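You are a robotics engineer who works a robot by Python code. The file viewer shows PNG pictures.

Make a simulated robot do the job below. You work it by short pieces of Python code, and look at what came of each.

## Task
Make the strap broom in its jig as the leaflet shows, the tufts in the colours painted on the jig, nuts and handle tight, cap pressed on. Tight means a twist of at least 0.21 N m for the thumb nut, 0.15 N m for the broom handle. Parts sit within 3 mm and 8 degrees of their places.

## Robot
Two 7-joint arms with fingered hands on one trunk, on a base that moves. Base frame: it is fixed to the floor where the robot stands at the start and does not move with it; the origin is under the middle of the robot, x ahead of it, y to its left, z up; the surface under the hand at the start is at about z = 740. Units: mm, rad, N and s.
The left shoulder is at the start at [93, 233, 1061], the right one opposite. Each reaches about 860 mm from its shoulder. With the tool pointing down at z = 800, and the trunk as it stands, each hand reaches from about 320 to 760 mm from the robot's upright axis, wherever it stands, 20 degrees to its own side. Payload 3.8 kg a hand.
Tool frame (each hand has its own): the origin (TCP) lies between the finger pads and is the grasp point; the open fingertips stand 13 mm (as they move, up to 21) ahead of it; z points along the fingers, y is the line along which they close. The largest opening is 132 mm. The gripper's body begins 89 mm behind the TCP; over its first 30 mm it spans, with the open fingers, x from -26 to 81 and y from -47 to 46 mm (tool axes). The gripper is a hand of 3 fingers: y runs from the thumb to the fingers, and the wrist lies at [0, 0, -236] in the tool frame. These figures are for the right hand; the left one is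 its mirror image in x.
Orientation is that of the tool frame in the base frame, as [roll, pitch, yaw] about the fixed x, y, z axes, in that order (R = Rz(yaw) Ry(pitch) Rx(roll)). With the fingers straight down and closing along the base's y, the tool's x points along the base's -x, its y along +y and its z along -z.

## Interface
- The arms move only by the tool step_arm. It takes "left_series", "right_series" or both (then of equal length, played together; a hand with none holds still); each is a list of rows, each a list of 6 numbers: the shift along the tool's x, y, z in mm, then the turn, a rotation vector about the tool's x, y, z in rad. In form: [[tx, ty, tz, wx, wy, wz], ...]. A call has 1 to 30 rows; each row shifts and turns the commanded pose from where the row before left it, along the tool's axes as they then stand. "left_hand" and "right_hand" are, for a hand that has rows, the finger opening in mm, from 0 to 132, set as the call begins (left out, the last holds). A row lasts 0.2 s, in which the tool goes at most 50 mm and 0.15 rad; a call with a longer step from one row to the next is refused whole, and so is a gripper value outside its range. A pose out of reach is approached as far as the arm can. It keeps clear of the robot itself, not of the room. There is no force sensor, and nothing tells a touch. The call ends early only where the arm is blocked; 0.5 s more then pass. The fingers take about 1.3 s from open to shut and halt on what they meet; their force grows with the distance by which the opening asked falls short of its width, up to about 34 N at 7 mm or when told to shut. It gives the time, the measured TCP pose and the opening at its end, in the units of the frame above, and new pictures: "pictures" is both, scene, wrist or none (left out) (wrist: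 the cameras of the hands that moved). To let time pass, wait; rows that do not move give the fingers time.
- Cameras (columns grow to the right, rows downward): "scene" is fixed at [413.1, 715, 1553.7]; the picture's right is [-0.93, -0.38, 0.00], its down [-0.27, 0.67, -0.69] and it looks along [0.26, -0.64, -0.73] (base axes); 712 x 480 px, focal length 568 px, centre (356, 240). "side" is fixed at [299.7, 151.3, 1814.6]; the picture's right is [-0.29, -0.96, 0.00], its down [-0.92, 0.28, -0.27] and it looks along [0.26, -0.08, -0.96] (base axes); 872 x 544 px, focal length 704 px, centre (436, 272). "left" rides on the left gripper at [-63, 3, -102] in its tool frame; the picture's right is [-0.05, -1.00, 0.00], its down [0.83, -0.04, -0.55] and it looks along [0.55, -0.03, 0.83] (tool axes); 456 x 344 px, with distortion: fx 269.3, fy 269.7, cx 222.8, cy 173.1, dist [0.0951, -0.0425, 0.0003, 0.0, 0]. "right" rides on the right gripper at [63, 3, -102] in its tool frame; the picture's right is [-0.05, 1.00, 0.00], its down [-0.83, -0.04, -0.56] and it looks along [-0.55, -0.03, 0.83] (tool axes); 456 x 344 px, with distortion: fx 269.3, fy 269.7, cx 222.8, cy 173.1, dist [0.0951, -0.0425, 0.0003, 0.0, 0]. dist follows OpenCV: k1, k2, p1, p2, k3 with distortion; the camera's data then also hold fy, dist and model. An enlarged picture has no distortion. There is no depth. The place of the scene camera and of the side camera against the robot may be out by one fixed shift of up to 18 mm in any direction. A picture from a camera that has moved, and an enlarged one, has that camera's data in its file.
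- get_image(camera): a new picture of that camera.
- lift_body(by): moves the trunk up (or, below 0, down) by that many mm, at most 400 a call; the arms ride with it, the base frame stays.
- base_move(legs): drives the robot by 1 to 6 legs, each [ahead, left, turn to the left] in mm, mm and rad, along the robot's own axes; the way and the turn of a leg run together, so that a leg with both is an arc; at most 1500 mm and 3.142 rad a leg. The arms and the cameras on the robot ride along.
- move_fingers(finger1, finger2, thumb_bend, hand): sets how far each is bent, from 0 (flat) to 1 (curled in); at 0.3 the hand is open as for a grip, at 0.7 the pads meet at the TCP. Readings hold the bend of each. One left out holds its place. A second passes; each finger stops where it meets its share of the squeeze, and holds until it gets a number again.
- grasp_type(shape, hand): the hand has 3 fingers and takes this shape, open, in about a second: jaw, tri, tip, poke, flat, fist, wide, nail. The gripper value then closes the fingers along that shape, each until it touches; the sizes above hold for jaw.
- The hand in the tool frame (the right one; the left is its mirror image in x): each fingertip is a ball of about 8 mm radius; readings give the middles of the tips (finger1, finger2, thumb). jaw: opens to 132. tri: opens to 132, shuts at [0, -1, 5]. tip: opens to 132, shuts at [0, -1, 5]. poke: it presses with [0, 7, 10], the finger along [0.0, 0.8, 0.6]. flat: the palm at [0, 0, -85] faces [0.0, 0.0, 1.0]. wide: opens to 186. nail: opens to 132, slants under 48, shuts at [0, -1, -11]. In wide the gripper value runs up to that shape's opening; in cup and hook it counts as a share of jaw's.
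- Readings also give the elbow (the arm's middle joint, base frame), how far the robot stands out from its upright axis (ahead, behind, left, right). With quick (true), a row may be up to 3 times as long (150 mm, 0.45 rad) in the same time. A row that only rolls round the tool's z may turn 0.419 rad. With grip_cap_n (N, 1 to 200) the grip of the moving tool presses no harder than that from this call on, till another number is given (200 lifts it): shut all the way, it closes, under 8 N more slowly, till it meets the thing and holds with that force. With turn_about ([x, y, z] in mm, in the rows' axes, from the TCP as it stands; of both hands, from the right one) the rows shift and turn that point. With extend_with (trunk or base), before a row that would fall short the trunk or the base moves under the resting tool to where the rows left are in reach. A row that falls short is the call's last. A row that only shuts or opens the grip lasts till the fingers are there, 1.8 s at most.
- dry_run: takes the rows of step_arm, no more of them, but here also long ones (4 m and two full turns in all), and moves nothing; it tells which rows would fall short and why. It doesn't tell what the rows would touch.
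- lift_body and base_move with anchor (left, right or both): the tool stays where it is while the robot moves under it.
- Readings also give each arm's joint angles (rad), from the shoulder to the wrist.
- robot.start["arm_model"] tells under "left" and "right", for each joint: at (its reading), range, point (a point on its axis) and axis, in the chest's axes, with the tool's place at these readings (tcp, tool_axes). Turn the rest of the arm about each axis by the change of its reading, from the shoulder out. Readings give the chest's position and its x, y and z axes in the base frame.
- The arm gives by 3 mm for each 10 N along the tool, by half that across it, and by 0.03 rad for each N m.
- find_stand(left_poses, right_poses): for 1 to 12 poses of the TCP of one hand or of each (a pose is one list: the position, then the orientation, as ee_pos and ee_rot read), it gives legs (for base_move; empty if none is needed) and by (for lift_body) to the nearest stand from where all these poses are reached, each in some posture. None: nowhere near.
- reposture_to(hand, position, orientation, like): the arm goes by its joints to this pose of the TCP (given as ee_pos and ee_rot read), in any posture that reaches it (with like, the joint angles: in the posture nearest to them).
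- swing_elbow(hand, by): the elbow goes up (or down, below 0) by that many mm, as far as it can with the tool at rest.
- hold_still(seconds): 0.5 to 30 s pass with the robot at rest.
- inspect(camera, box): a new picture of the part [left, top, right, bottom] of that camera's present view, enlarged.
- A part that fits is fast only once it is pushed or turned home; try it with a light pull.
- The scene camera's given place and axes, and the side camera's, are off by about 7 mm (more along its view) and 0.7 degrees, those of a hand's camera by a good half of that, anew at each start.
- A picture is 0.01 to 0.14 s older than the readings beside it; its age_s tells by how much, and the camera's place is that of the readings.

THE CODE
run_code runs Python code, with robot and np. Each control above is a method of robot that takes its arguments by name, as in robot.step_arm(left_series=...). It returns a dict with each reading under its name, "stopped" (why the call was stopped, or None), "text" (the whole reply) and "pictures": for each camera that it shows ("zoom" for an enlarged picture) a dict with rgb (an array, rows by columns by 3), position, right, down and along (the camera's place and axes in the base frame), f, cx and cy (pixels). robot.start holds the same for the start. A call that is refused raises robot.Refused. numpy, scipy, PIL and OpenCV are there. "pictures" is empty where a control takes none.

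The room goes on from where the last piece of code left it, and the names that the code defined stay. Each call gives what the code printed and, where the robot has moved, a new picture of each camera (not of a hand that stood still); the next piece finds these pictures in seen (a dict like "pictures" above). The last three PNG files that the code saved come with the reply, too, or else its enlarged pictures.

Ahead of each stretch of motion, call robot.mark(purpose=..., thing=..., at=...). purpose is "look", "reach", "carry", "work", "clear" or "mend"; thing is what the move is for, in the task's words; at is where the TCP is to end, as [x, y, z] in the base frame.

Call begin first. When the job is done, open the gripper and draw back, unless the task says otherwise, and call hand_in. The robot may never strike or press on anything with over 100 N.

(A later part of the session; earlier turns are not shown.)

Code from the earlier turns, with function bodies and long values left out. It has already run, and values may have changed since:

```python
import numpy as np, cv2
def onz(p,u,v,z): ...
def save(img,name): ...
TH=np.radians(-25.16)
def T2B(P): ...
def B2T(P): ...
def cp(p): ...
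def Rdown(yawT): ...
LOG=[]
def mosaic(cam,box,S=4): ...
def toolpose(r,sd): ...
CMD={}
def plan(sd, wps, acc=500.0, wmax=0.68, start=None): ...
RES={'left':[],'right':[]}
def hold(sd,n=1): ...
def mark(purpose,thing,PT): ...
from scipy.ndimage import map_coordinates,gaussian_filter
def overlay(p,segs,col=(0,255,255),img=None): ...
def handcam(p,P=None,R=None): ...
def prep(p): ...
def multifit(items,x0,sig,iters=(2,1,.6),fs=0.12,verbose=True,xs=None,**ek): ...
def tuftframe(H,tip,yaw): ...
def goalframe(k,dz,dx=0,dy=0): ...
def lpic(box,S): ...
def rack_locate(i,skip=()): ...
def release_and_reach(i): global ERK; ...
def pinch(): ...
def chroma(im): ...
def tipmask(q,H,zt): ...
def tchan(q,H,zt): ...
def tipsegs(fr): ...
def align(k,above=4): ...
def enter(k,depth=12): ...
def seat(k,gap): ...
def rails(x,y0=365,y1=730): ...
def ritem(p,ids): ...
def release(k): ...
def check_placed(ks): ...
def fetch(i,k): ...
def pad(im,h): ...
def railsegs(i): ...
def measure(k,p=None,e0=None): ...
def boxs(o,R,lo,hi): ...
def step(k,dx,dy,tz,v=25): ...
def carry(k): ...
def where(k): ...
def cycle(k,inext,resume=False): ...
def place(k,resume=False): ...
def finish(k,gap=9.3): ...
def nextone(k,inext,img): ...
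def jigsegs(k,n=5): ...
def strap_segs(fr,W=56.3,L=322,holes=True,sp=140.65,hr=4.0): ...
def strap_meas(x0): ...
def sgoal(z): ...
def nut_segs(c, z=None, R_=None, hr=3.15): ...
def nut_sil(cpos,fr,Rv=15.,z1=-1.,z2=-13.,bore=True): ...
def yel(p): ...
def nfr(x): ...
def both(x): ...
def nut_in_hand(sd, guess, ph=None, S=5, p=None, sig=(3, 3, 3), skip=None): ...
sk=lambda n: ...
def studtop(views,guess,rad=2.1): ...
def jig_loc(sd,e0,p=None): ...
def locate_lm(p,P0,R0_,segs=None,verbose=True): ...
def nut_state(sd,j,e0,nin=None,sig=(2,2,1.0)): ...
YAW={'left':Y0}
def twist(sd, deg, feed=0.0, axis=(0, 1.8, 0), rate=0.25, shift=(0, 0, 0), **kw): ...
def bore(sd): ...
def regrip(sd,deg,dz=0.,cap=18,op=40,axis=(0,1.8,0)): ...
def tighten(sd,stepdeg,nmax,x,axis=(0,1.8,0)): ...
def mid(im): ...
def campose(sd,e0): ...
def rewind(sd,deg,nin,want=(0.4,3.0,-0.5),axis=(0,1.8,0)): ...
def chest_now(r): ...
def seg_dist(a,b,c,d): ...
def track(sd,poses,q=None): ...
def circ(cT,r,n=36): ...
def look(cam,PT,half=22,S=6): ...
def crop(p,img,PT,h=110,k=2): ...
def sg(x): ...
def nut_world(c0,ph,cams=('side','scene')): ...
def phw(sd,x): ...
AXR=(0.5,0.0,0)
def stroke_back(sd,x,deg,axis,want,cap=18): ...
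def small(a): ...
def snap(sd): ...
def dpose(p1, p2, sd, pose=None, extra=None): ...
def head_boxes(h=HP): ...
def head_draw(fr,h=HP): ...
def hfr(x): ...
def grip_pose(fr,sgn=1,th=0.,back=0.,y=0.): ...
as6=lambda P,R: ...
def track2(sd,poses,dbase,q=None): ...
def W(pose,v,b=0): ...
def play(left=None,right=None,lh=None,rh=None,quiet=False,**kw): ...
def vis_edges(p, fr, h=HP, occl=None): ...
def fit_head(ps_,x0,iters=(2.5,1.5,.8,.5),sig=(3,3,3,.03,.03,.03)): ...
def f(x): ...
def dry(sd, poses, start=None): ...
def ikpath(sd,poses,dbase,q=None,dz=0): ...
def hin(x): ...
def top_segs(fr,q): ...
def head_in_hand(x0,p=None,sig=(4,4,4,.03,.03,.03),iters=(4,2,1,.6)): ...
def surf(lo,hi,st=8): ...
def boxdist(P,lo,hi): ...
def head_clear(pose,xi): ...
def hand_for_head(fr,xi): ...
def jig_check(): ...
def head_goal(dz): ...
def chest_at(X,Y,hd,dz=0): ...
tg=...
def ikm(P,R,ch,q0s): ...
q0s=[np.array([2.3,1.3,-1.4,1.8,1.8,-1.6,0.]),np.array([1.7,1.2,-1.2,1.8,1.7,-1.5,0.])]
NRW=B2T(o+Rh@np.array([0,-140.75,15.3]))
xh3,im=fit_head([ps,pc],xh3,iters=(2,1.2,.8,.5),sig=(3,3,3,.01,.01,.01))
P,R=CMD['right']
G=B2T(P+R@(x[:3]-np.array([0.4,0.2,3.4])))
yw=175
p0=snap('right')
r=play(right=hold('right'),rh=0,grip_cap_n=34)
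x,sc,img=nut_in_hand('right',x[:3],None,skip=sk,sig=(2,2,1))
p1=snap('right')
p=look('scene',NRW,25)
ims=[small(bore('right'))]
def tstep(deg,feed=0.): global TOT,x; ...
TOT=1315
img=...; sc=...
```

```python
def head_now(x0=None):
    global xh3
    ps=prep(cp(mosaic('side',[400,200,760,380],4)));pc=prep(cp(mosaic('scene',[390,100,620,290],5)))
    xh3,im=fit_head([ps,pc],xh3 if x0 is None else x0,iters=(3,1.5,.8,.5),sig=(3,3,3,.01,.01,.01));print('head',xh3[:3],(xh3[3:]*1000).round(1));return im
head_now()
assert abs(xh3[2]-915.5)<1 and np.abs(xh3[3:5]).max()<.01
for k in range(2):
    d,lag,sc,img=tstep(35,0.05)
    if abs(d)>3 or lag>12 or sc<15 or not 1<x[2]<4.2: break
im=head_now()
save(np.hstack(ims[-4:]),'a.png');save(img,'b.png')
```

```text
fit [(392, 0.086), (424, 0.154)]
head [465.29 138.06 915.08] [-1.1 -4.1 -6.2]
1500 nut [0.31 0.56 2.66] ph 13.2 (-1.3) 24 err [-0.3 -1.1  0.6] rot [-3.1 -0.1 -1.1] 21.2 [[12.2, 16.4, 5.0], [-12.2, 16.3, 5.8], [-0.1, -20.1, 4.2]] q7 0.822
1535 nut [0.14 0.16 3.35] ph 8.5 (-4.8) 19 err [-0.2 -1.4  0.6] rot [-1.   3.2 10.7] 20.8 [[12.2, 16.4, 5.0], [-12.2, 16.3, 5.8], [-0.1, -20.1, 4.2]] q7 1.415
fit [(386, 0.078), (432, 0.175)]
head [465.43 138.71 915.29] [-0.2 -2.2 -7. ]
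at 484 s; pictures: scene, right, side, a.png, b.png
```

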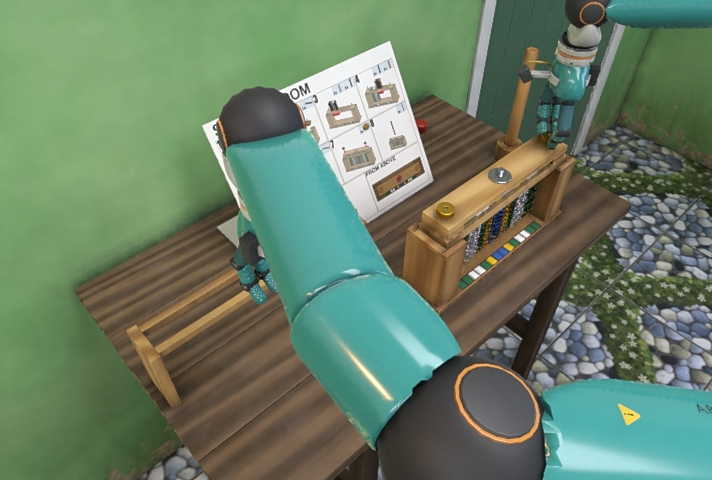

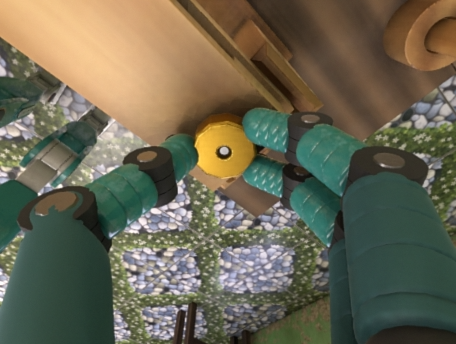

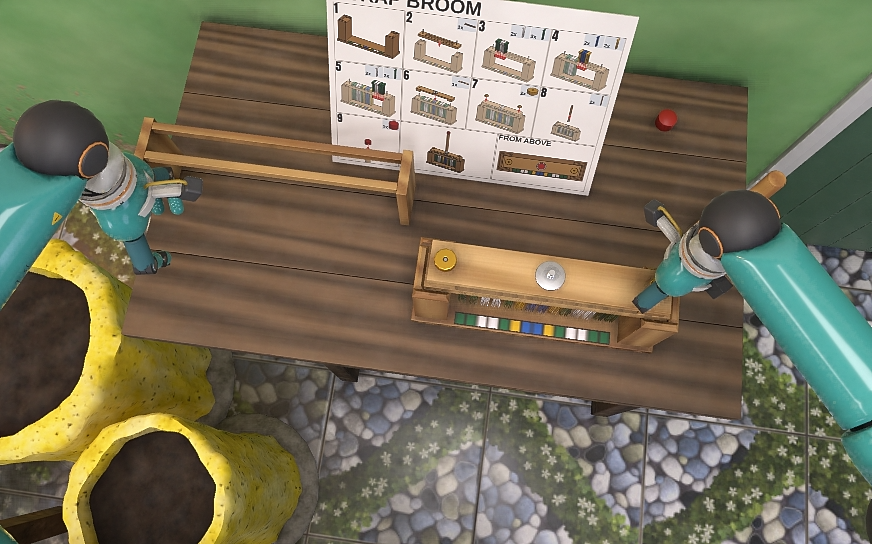

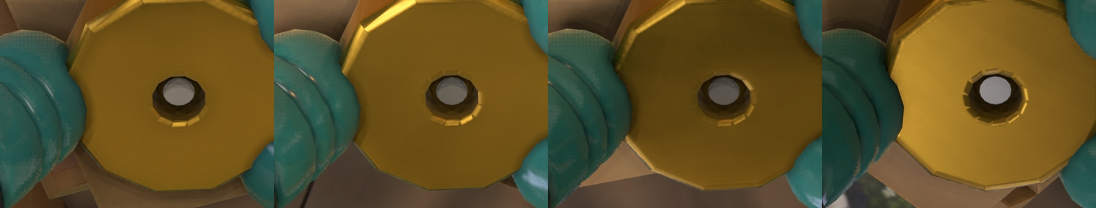

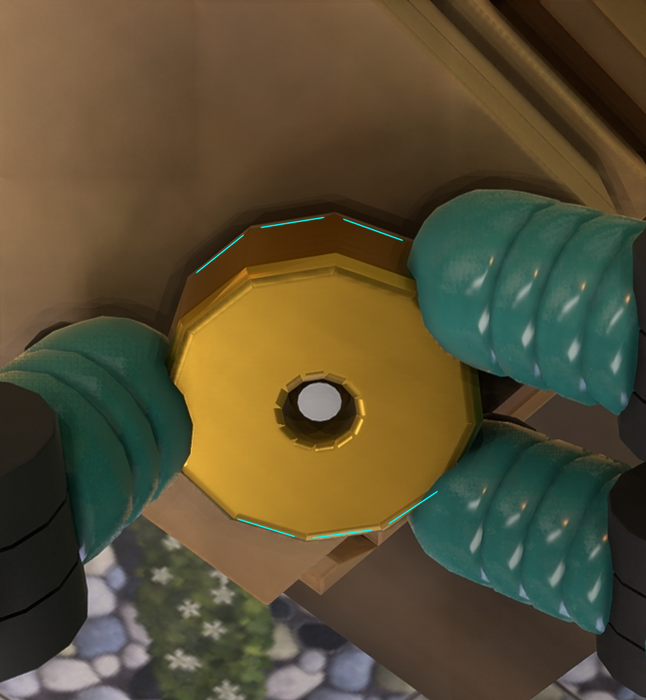

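```python
r=twist('right',10,feed=0.0,axis=AXR,rate=0.1,shift=(0,-1.4,0));TOT+=10
x,sc,img=nut_in_hand('right',x[:3],None,skip=sk,sig=(2,2,1));print(x[:3],'ph %.1f'%np.degrees(x[3]),sc)
head_now()
p1=snap('right')
mark('clear','thumb nut',B2T(CMD['right'][0])+[0,0,80])
r=play(right=hold('right'),rh=46)
p2=snap('right');dpose(p1,p2,'right')
x,sc,img2=nut_in_hand('right',x[:3],None,skip=None,sig=(3,3,3));print(' open: nut',x[:3],'ph %.1f'%np.degrees(x[3]),sc)
head_now()
save(np.hstack([img,img2]),'a.png')
```

```text
t 485.2 right rows 3 T [464.4   -5.04 932.7 ] err [-1.55 -1.29  0.83] rot [ 1.9  0.1 11.3] open 20.4 q [ 1.81  0.84 -1.48  1.16  1.75 -1.46  1.59]
[-1.71 -0.11  3.45] ph 27.9 29
fit [(394, 0.075), (426, 0.17)]
head [464.68 137.03 915.2 ] [  0.2  -3.4 -12. ]
t 486.7 right rows 1 T [464.5   -4.77 933.9 ] err [-1.46 -1.03  2.03] rot [ 0.1 -1.2  2.3] open 47.1 q [ 1.81  0.85 -1.48  1.16  1.75 -1.46  1.6 ]
 dpose: shift [-0.29  0.21  0.34] rot mrad [ -2.3  -1.  -10.2] {'f': 522, 's': 6, 't': 3} of 600
 open: nut [-0.53 -0.86  3.47] ph 26.7 36
fit [(403, 0.084), (430, 0.153)]
head [464.74 136.31 915.06] [ -0.8  -4.6 -12.5]
at 487 s; pictures: scene, right, side, a.png
```

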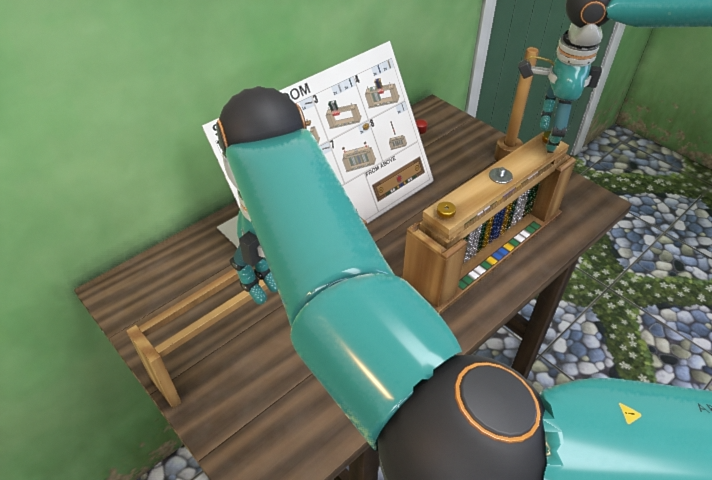

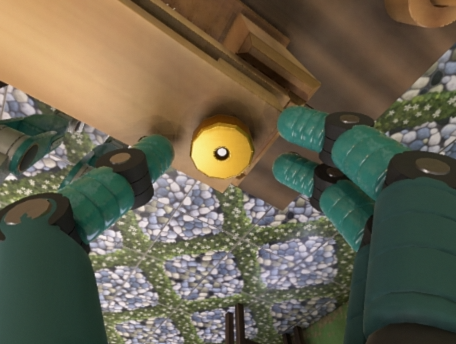

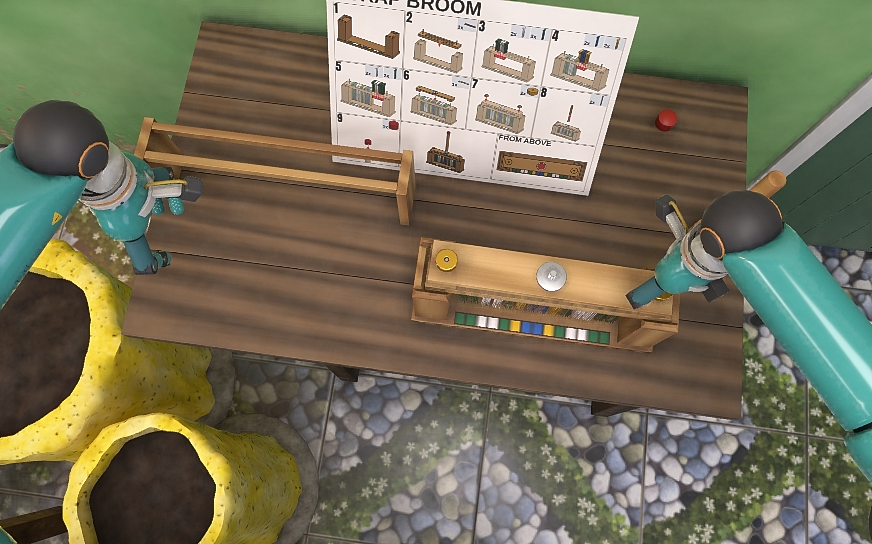

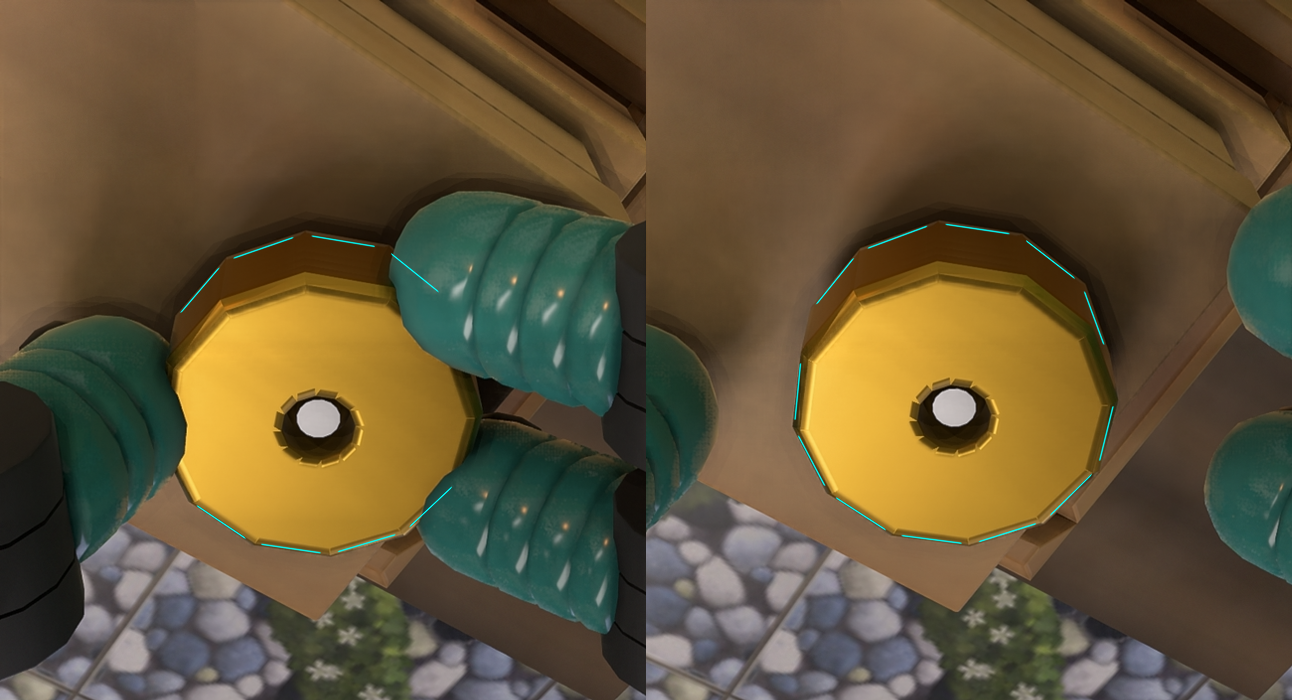

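```python
P0=B2T(CMD['right'][0]);yw=YAW['right'];print(yw)
r=play(right=plan('right',[(P0+[0,0,30],yw,80,10),(P0+[10,-25,105],yw+15,170,30),(np.array([500,-100,1075.]),20,170,0)],wmax=1.2),quick=True);YAW['right']=20
im=head_now()
o,Rh=hfr(xh3);NW=[B2T(o+Rh@np.array([0,y,15.])) for y in(140.75,-140.75)]
PN={};rows=[]
for cam in('side','scene'):
    row=[]
    for j in(0,1):
        p=look(cam,NW[j],22);PN[cam,j]=p;row.append(crop(p,p['rgb'],NW[j],30,8))
    rows.append(np.hstack(row))
save(np.vstack(rows),'a.png')
pf=cp(dict(robot.get_image(camera='side')['pictures']['side'],cam='side'))
print([B2T(onz(pf,u,v,0)).round() for u,v in((340,380),(358,382),(591,414),(606,416))])
```

```text
-55
t 489.2 right rows 10 T [ 498.37 -101.11 1077.2 ] err [-1.63 -1.11  2.2 ] rot [3.9 1.  1.3] open 46.8 q [ 1.97  0.82 -1.39  0.65  1.74 -1.76 -0.13]
fit [(408, 0.075), (438, 0.147)]
head [464.65 137.1  915.29] [  0.2  -3.1 -12.1]
[array([381., 527.,   0.]), array([382., 480.,   0.]), array([ 382., -118.,    0.]), array([ 383., -156.,    0.])]
at 489 s; pictures: scene, right, side, a.png
```

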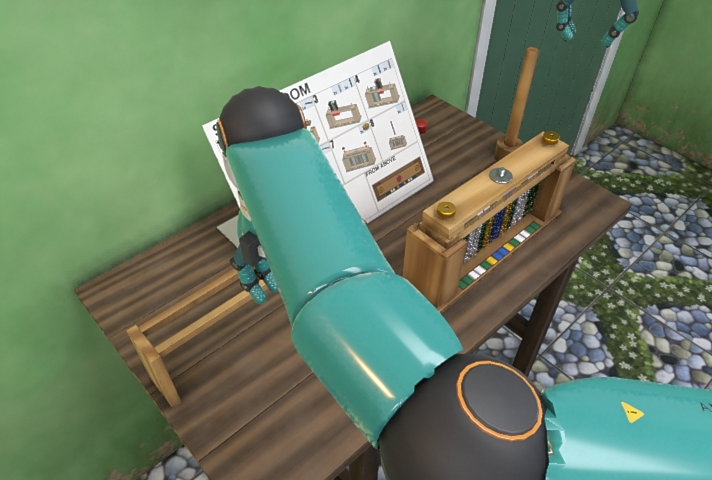

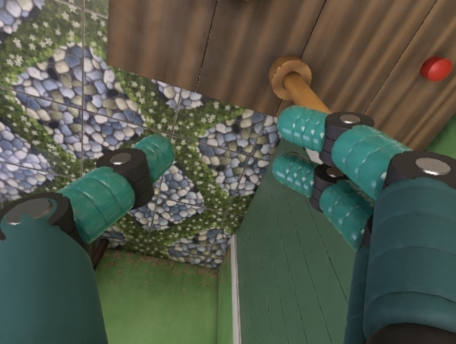

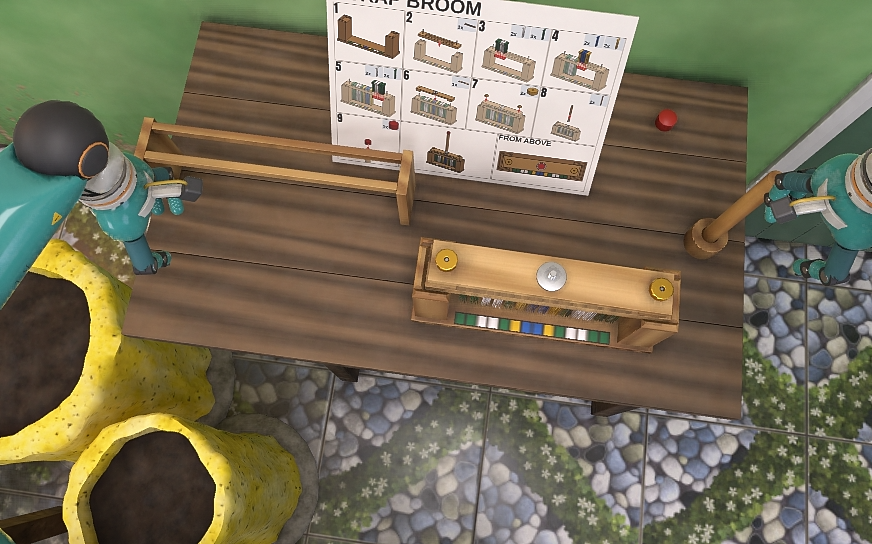

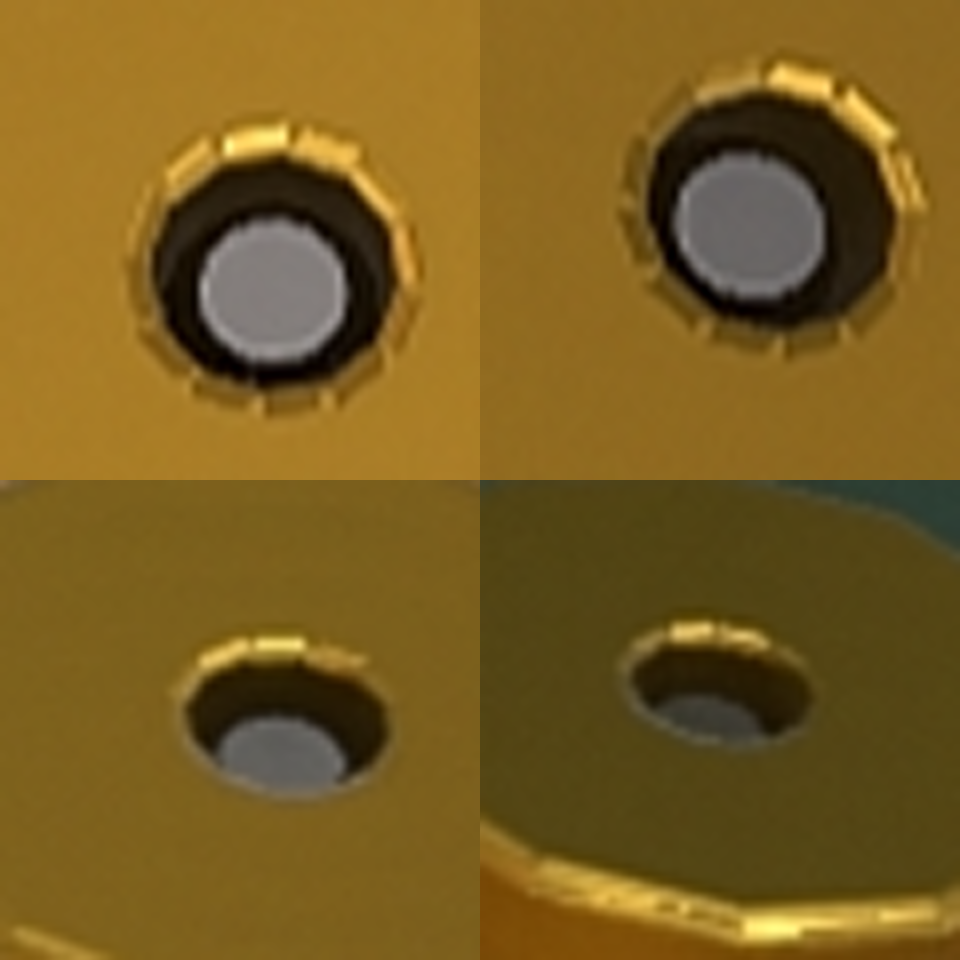

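```python
ch=chest_at(95,165,21,0)
for k,P in tg.items():
    q,e,mg=ikm(T2B(P),Rdown(70),ch,q0s);print(k,round(e,1),mg.min().round(2),mg.argmin()+1,end=' | ')
def leg_to(X,Y,hd):
    bx,by,h=LOG[-1]['robot x, y, heading'];d=T2B(np.array([X,Y,0.]))[:2]-[bx,by];dh=TH+np.radians(hd)-h
    # way and turn run together (an arc): chord = V(dh) @ way
    c=np.array([d[0]*np.cos(h)+d[1]*np.sin(h),-d[0]*np.sin(h)+d[1]*np.cos(h)])
    V=np.eye(2) if abs(dh)<1e-6 else np.array([[np.sin(dh),np.cos(dh)-1],[1-np.cos(dh),np.sin(dh)]])/dh
    return [float(v) for v in np.linalg.solve(V,c)]+[float(dh)]
leg=leg_to(95,165,21);print(leg)
mark('reach','broom handle',[604.6,-118.3,965])
r=robot.base_move(legs=[leg],anchor='both');LOG.append(r);print(r['text'])
for sd in('left','right'): print(sd,B2T(toolpose(r,sd)[0]),B2T(CMD[sd][0]))
print(B2T(np.r_[r['robot x, y, heading'][:2],0]),np.degrees(r['robot x, y, heading'][2]-TH))
```

```text
nut 0.0 -0.0 4 | hpick 0.0 0.59 2 | hup 0.0 0.26 6 | hhov 0.0 0.36 6 | mount 0.0 0.4 4 | cap 0.0 0.69 4 | caphov 0.0 0.28 6 | [216.51896251964064, -78.05866200995476, 0.4153943031170359]
t: 494.5
left_ee_pos: [642.6, 370.8, 1020.0]
left_ee_rot: [3.139, 0.004, 1.313]
left_opening: 47.3
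left_shape: jaw
left_bend: [0.56, 0.56, 0.56]
left_fingertips: [[-12.4, 31.0, 4.1], [12.5, 30.7, 5.1], [-0.7, -32.7, 3.9]]
left_joint angles: [1.883, 1.442, -1.426, 1.831, -1.292, 1.543, -2.538]
left_elbow: [425.7, 578.6, 1255.7]
right_ee_pos: [409.3, -303.9, 1077.3]
right_ee_rot: [3.139, 0.005, 1.479]
right_opening: 46.8
right_shape: jaw
right_bend: [0.56, 0.56, 0.56]
right_fingertips: [[12.1, 30.5, 4.6], [-12.5, 30.7, 5.0], [0.1, -32.8, 3.9]]
right_joint angles: [1.892, 2.131, -1.269, 2.292, 2.044, -1.686, 0.642]
right_elbow: [143.4, -434.0, 1263.8]
trunk travel left (down, up): [-449.0, 33.0]
robot x, y, heading: [156.8, 108.3, -0.073]
stands out: [535.0, 280.0, 562.0, 619.0]
chest position: [166.8, 107.0, 1153.8]
chest axes: [[0.9615, -0.0666, -0.2665], [0.0691, 0.9976, 0.0002], [0.2659, -0.0186, 0.9638]]
left [ 423.99  608.82 1020.  ] [ 425.  610. 1020.]
right [ 499.67 -101.05 1077.3 ] [ 500. -100. 1075.]
[ 95.88 164.69   0.  ] 20.97740809554499
at 495 s; pictures: scene, side
```

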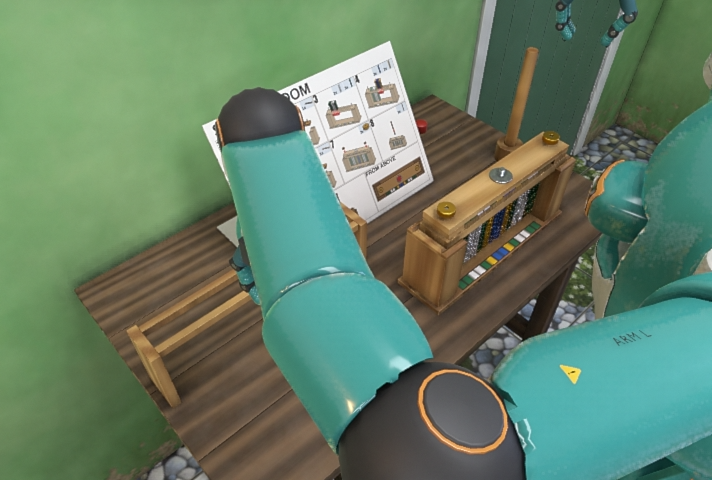

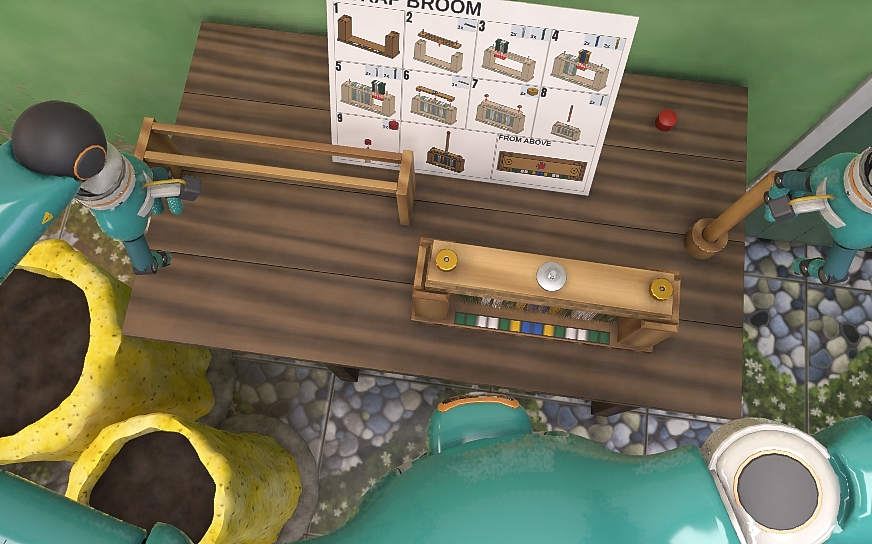

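```python
def cyl_segs(p,A,Bq,r_,n=8):
    D=(Bq-A)/np.linalg.norm(Bq-A);v=p['position']-A;v=v-D*(v@D);d=np.linalg.norm(v);v/=d;t=np.cross(D,v);c=r_/d;S=[]
    for s_ in(1,-1):
        N=v*c+s_*t*np.sqrt(1-c*c)
        for k in range(n): S.append((A+(Bq-A)*(k+.05)/n+r_*N,A+(Bq-A)*(k+.95)/n+r_*N,N,0))
    return S
def chroma(p):
    q=dict(p);a=p['rgb'].astype(np.float32);q['_g']=gaussian_filter(1.3*a[...,0]-.6*a[...,1]-.6*a[...,2],1.0);return q
psH=prep(cp(mosaic('side',[670,155,800,270],6)));pcH=prep(cp(mosaic('scene',[480,35,560,170],6)))
def fit_axis(ps_,x0,z0,z1,sig=(3,3,3,3,.7),iters=(3,1.5,.8,.5)):
    its=[(lambda x,p=p:(p,cyl_segs(p,T2B([x[0],x[1],z0]),T2B([x[2],x[3],z1]),x[4]))) for p in map(chroma,ps_)]
    x=multifit(its,x0,sig,iters=iters,thr=5,step=3);return x,[overlay(p,it(x)[1]) for p,it in zip(ps_,its)]
xa,im=fit_axis([psH,pcH],[604.6,-118.3,604.6,-118.3,12],800,990);print(xa)
im=[overlay(p,circ([xa[2],xa[3],998.7],xa[4])[::2]+circ([xa[0],xa[1],777.5],28)[::2],img=i_) for p,i_ in zip((psH,pcH),im)]
save(im[0],'a.png');save(im[1],'b.png')
NLW=np.array([465.55,276.95,930.5])
pl=plan('left',[(NLW+[0,40,60],65,180,30),(NLW+[0,0,38]-np.array([0,1,0]),75,90,0)],wmax=.68)
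t=track('left',pl);print(len(pl),t[-1][0],t[-1][1][3].round(),dry('left',pl))
```

```text
fit [(101, 0.021), (112, 0.018)]
[ 604.79 -119.28  605.13 -119.49   12.03]
13 [ 2.08  0.64 -1.52  1.84 -1.31  1.34 -0.61] [ 339.  540. 1265.] every row is in reach
left fingertips at the last pose, as now bent (base frame): [[569.0, 66.0, 965.0], [551.0, 81.0, 965.0], [520.0, 25.0, 966.0]]
at 495 s; pictures: scene, side, a.png, b.png
```

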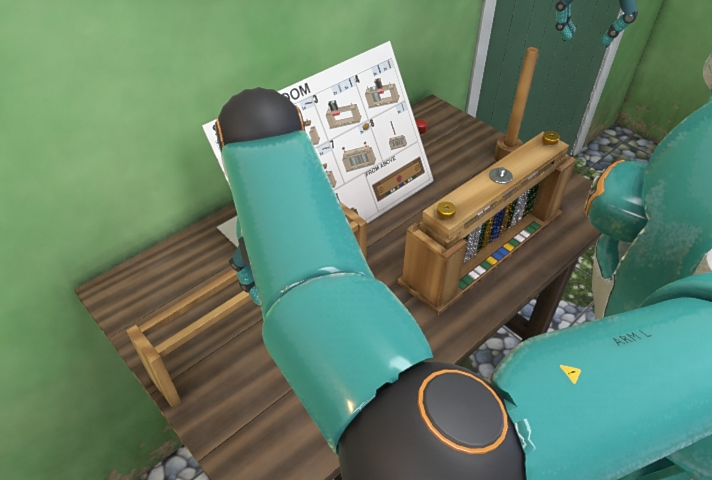

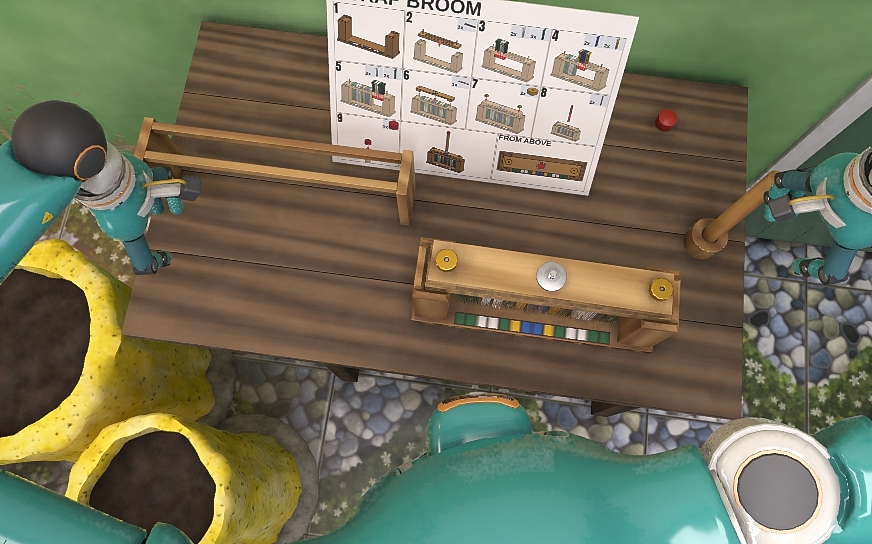

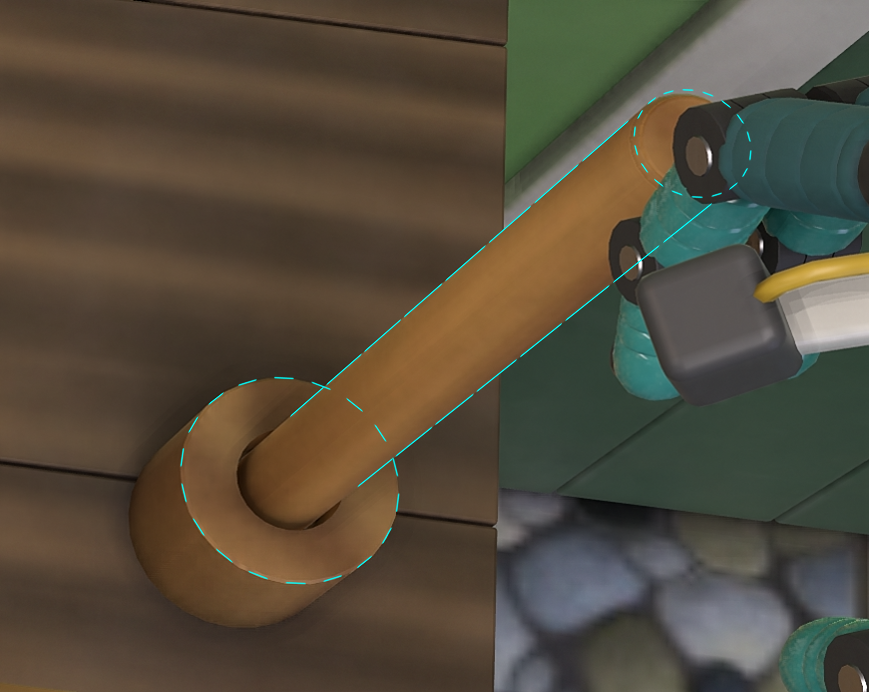

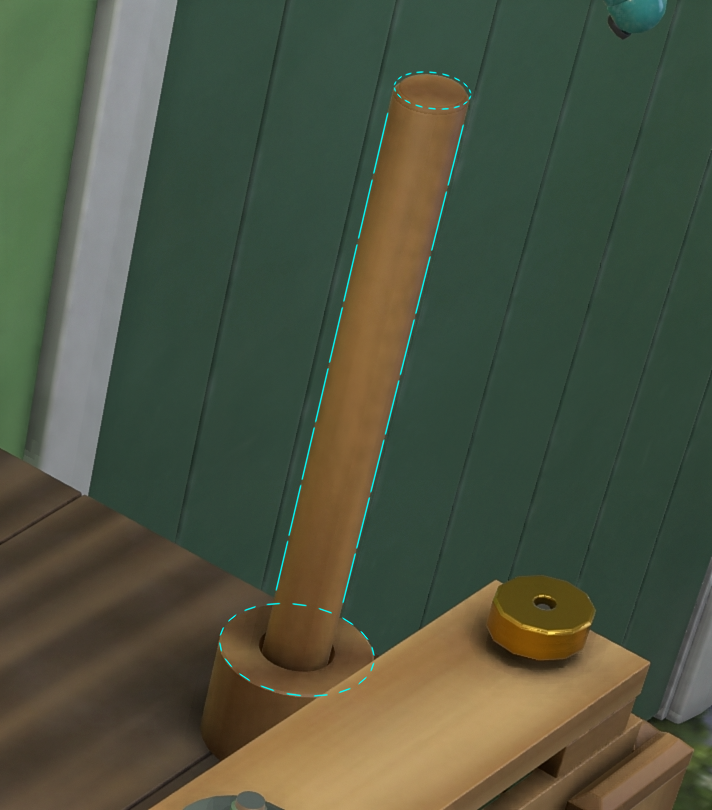

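```python
HT0=np.array([605.1,-119.5,997.5])
mark('mend','thumb nut',NLW+[0,0,3])
pr=plan('right',[(HT0+[0,0,36]-np.array([-1,-1,1.5]),120,120,0)],wmax=.68)
print(len(pr),dry('right',pr))
r=play(left=pl,right=pr,rh=52);YAW['left']=75;YAW['right']=120
xl,sc,img=nut_in_hand('left',(0,1,38),None,skip=None,sig=(4,4,4));print(xl[:3],'ph %.1f'%np.degrees(xl[3]),sc);save(img,'a.png')
save(mosaic('right',[140,40,310,200],4)['rgb'],'b.png')
```

```text
14 every row is in reach
right fingertips at the last pose, as now bent (base frame): [[483.0, -336.0, 1029.0], [507.0, -334.0, 1029.0], [500.0, -398.0, 1030.0]]
t 497.7 left rows 14 T [468.66 274.27 970.5 ] err [ 3.11 -1.68  2.  ] rot [-6.5 -6.6  7.3] open 47.3 q [ 2.08  0.63 -1.52  1.83 -1.31  1.34 -0.6 ]
t 497.7 right rows 14 T [ 607.14 -118.63 1034.2 ] err [ 1.04 -0.13  2.2 ] rot [-2.7 -0.4 -1.9] open 52.2 q [ 1.74  1.94 -1.36  1.95  1.89 -1.57 -1.31]
[ 4.97  1.44 38.15] ph 12.2 35
at 498 s; pictures: scene, right, left, side, a.png, b.png
```

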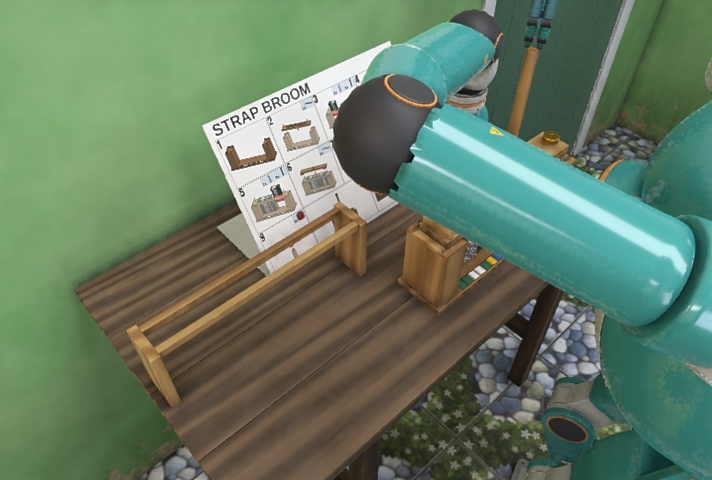

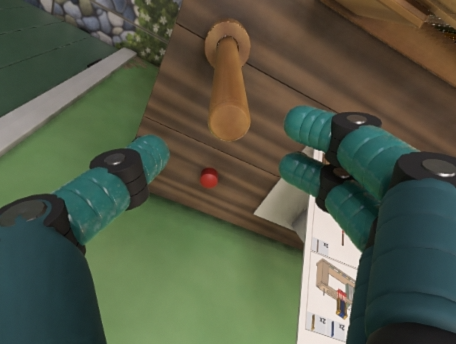

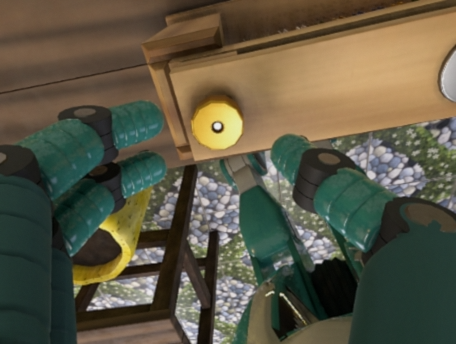

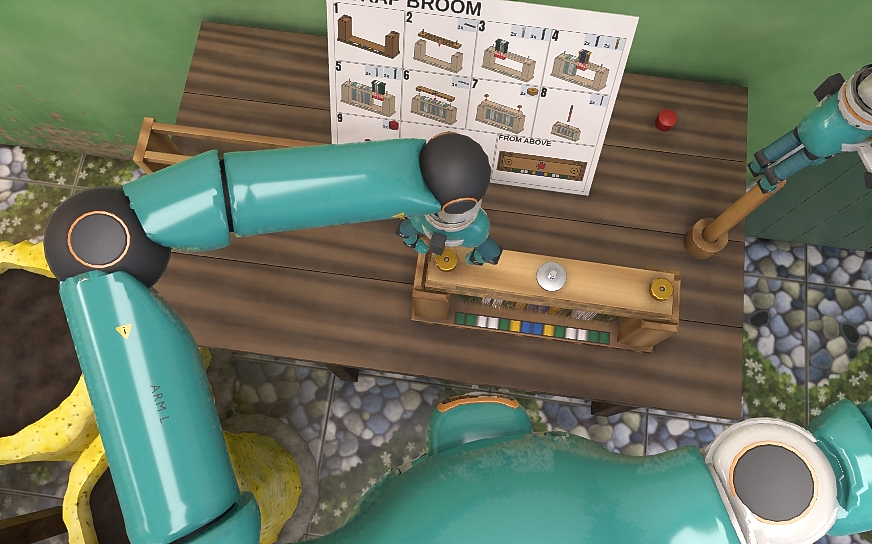

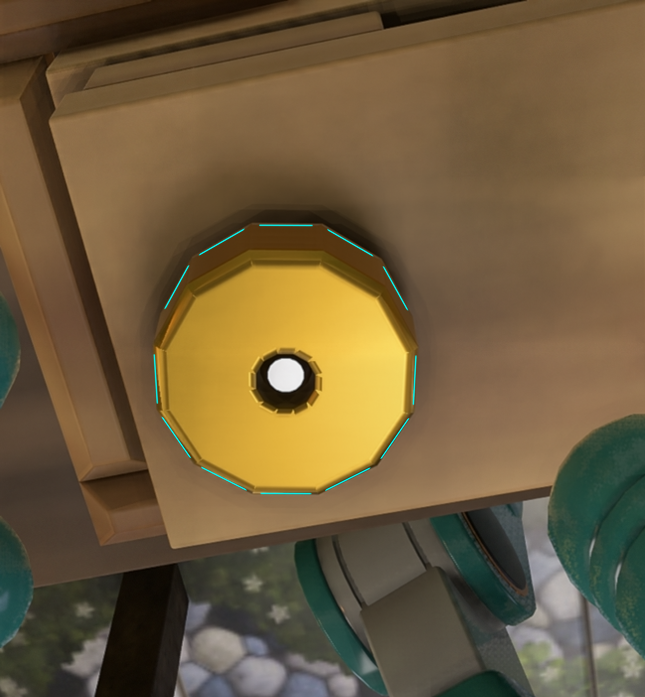

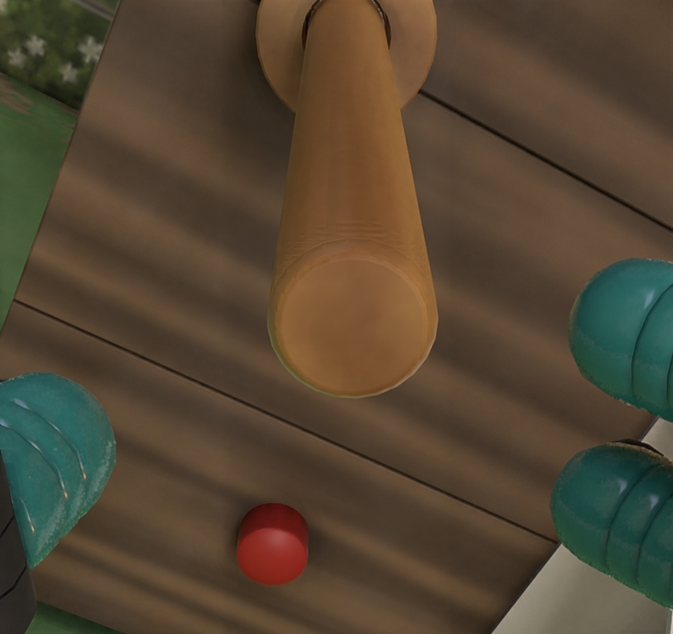

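```python
P,R=CMD['left'];G=B2T(P+R@(xl[:3]-np.array([0.3,2.2,3.2])));yw=78
r=play(left=plan('left',[(G+[0,0,12],yw,50,4),(G,yw,18,0)]),lh=44,grip_cap_n=34);YAW['left']=yw
xl,sc,img=nut_in_hand('left',(0.3,2.2,3.2),None,skip=None,sig=(3,3,3));print(xl[:3],'ph %.1f'%np.degrees(xl[3]),sc,r['left_fingertips']);save(img,'a.png')
```

```text
t 499.4 left rows 6 T [464.09 275.77 935.6 ] err [ 3.24 -0.66  2.05] rot [-2.2 -2.6  4. ] open 43.2 q [ 2.04  0.61 -1.56  1.85 -1.38  1.29 -0.52]
[-0.03  0.6   4.48] ph 15.2 42 [[-12.0, 29.8, 6.6], [11.5, 29.5, 5.8], [0.1, -30.7, 4.0]]
at 499 s; pictures: scene, left, side, a.png
```

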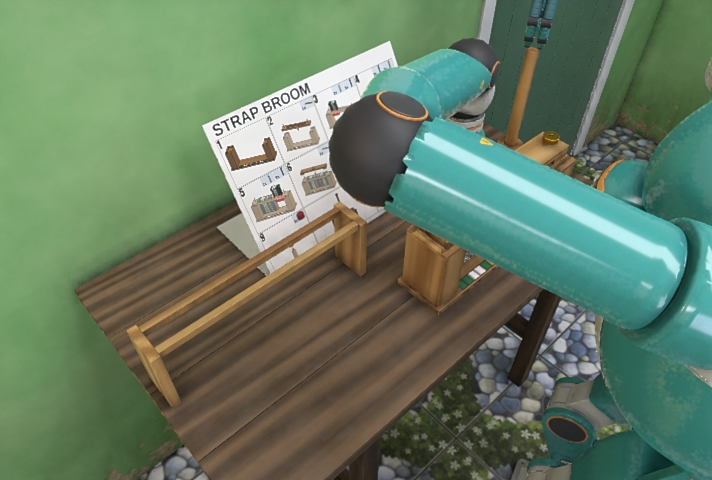

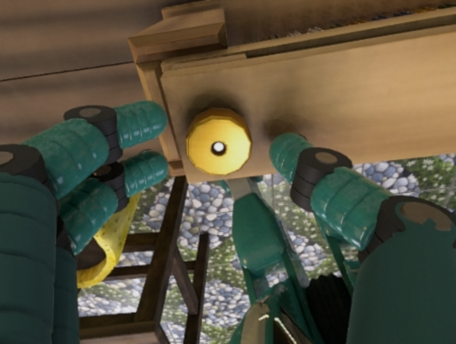

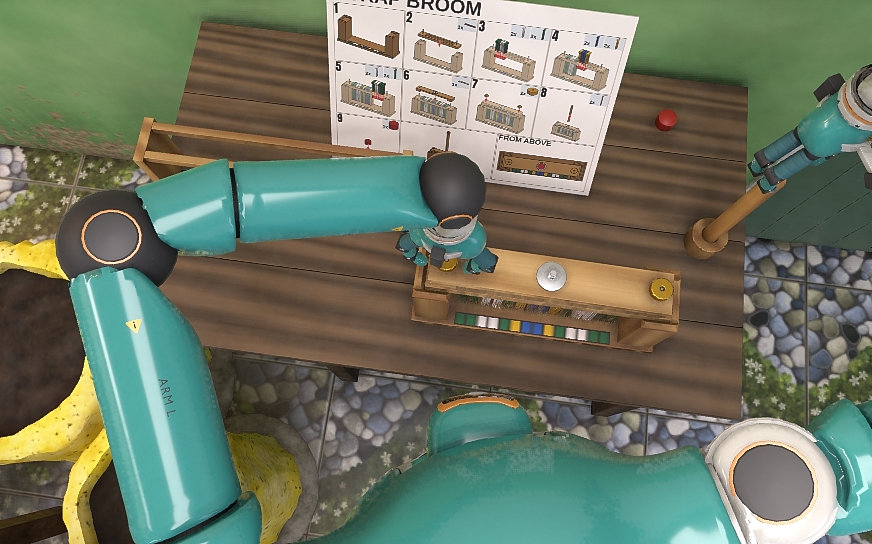

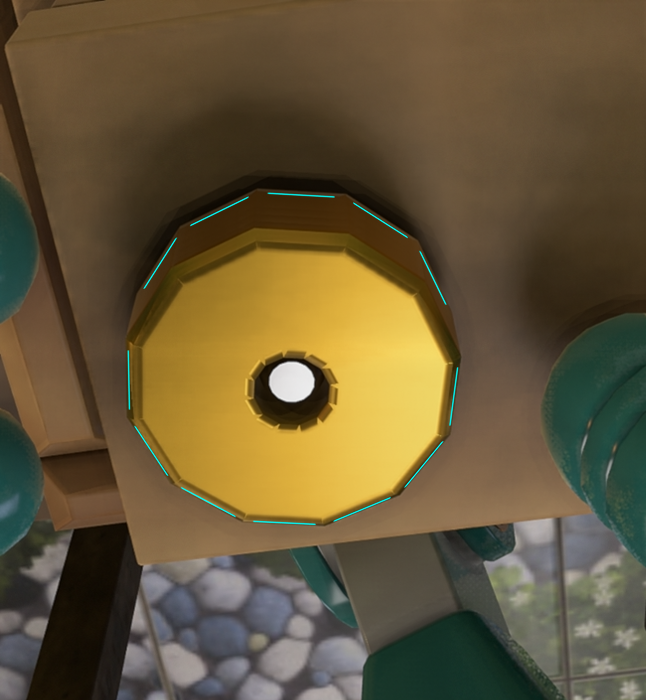

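```python
P,R=CMD['left'];G=(P+R@np.array([-0.3,-0.8,2.1]),R)
r=play(left=plan('left',[W(G,8)]),quiet=True)
xl,sc,img=nut_in_hand('left',(0.3,1.4,2.4),None,skip=None,sig=(3,3,3));print(xl[:3],'ph %.1f'%np.degrees(xl[3]),sc)
assert 1.3<xl[2]<3.6
r=play(left=hold('left'),lh=0,grip_cap_n=34);print(r['left_fingertips'])
xl,sc,img=nut_in_hand('left',xl[:3],None,skip=sk,sig=(2,2,1));print(xl[:3],'ph %.1f'%np.degrees(xl[3]),sc)
assert 18<r['left_opening']<26
AXL=(0,xl[1]-1.1,0);ims=[img]
def lstep(deg,**kw):
    global xl
    r=twist('left',deg,axis=AXL,rate=0.12,quiet=True,**kw);e=RES['left'][-1];ph=np.degrees(xl[3])
    xl,sc,img=nut_in_hand('left',xl[:3],None,skip=sk,sig=(2,2,1));d=(np.degrees(xl[3])-ph+20)%30-20
    print('nut',xl[:3],'ph %.1f (%+.1f)'%(np.degrees(xl[3]),d),sc,'err',e[:3].round(1),'rot',e[3:].round(1),r['left_opening'],r['left_fingertips'],'q7',r['left_joint angles'][6]);ims.append(img)
    return d,e[5]
lstep(16)
save(np.hstack(ims),'a.png')
```

```text
[0.33 1.99 2.34] ph 15.2 43
t 501.4 left rows 1 T [462.48 274.02 933.8 ] err [ 1.51 -1.56  2.35] rot [-2.2 -2.6  4. ] open 20.6 q [ 2.03  0.61 -1.56  1.85 -1.38  1.29 -0.52]
[[-12.1, 18.5, 4.3], [11.7, 16.7, 5.6], [-0.3, -18.6, 4.1]]
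[0.41 2.16 2.11] ph 15.1 25
nut [0.32 2.52 1.56] ph 9.4 (-5.7) 21 err [ 1.3 -1.6  1.8] rot [ 2.7 -2.5 17.2] 21.2 [[-12.1, 18.5, 4.3], [11.7, 16.7, 5.6], [0.3, -17.6, 2.5]] q7 -0.782
at 503 s; pictures: scene, left, side, a.png
```

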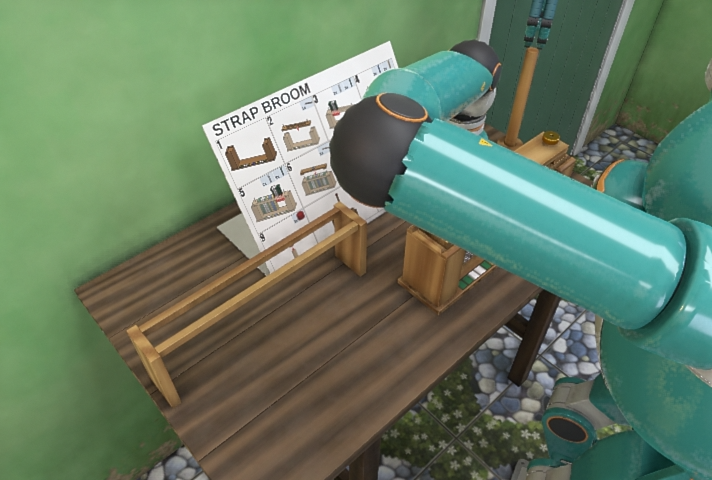

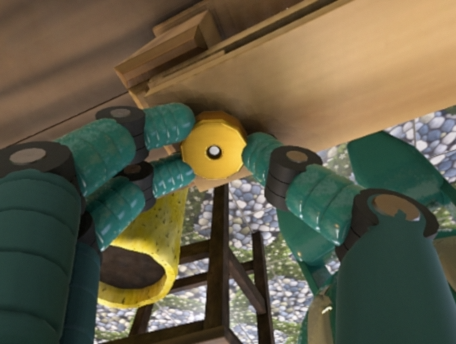

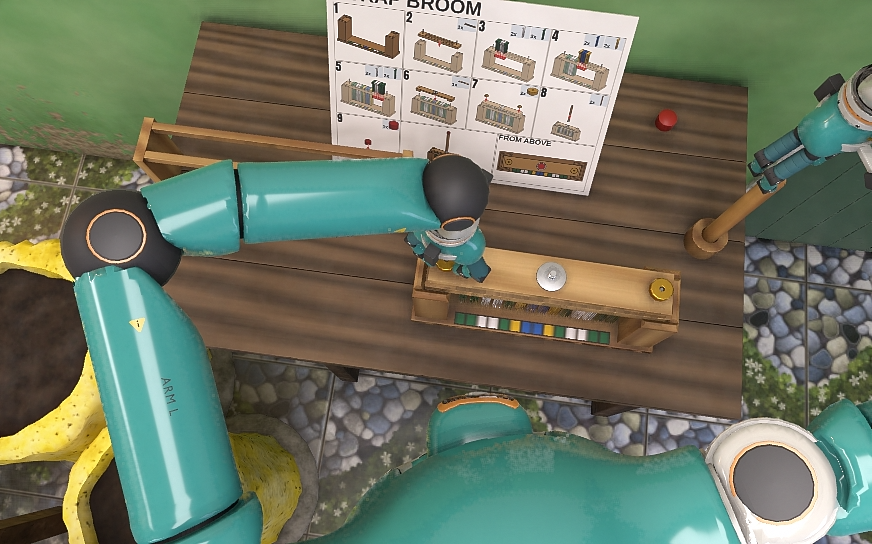

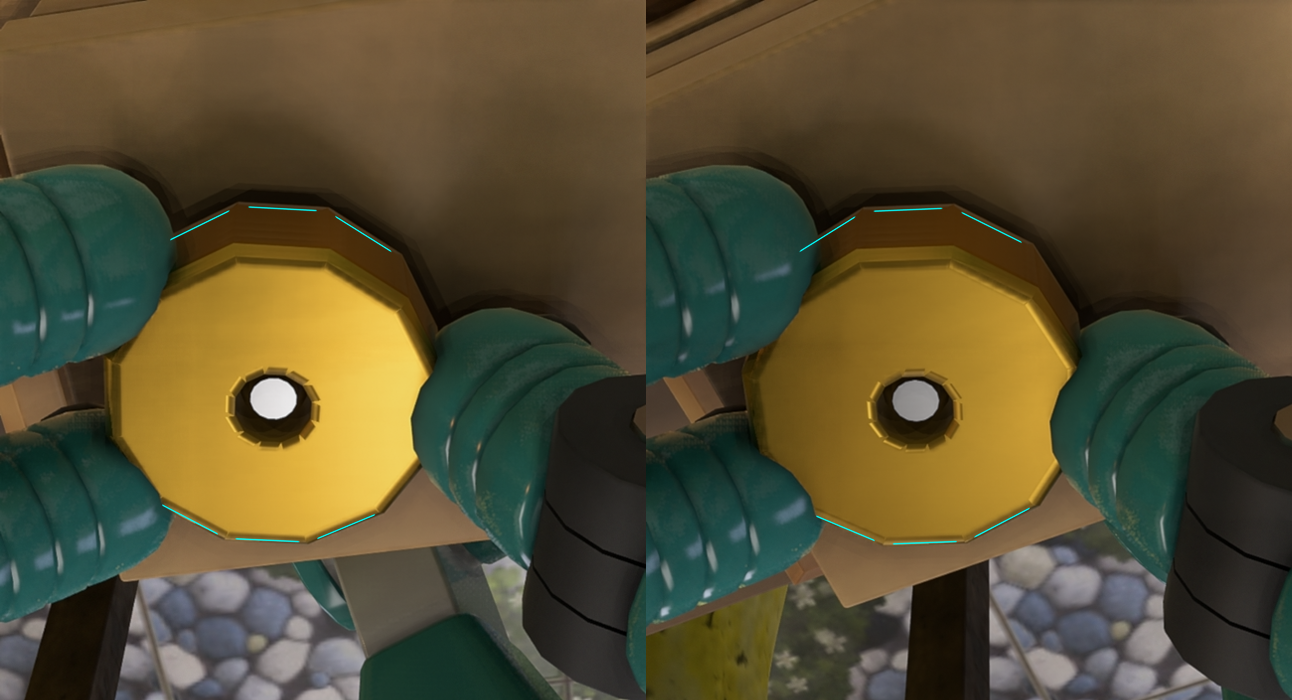

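```python
p1=snap('left');mark('clear','thumb nut',[400,600,1020])
r=play(left=hold('left'),lh=46)
p2=snap('left');dpose(p1,p2,'left')
# handle in the right hand: silhouette lines + far rim of its top
def handle_in_hand(x0,p=None,zs=(4,150),sig=(3,3,4,.004,.004),iters=(3,1.5,.8,.5),box=[150,0,300,200]):
    p=p or prep(mosaic('right',box,4));q=handcam(p,np.zeros(3),np.eye(3));qc=chroma(q)
    def sg(x):
        T_=np.array(x[:3]);D=np.array([x[3],x[4],1.]);D/=np.linalg.norm(D)
        S=cyl_segs(q,T_+zs[0]*D,T_+zs[1]*D,12.03,10);v=q['position']-T_;a0=np.arctan2(v[1],v[0])+np.pi
        for a in a0+np.linspace(-1.2,1.2,13):
            n=np.array([np.cos(a),np.sin(a),0]);t=np.array([-n[1],n[0],0]);c=T_+11.9*n+.8*D;S.append((c-t,c+t,n,0))
        return qc,S
    x=multifit([sg],x0,sig,iters=iters,thr=3,step=2);return x,overlay(q,sg(x)[1])
xk,img=handle_in_hand([0,0,36,0,0]);print(xk,xk[3:]*1000);save(img,'a.png')
```

```text
t 503.7 left rows 1 T [462.17 273.98 933.4 ] err [ 1.47 -1.7   1.95] rot [ 0.9 -1.6  3.2] open 44.6 q [ 2.03  0.6  -1.56  1.85 -1.39  1.3  -0.79]
 dpose: shift [ 0.19  0.12 -0.18] rot mrad [ -1.6   0.3 -11.9] {'f': 125, 'j': 6, 's': 3} of 158
fit [(131, 0.029)]
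[-0.01  2.77 37.69  0.    0.  ] [3.66 4.36]
at 504 s; pictures: scene, left, side, a.png
```

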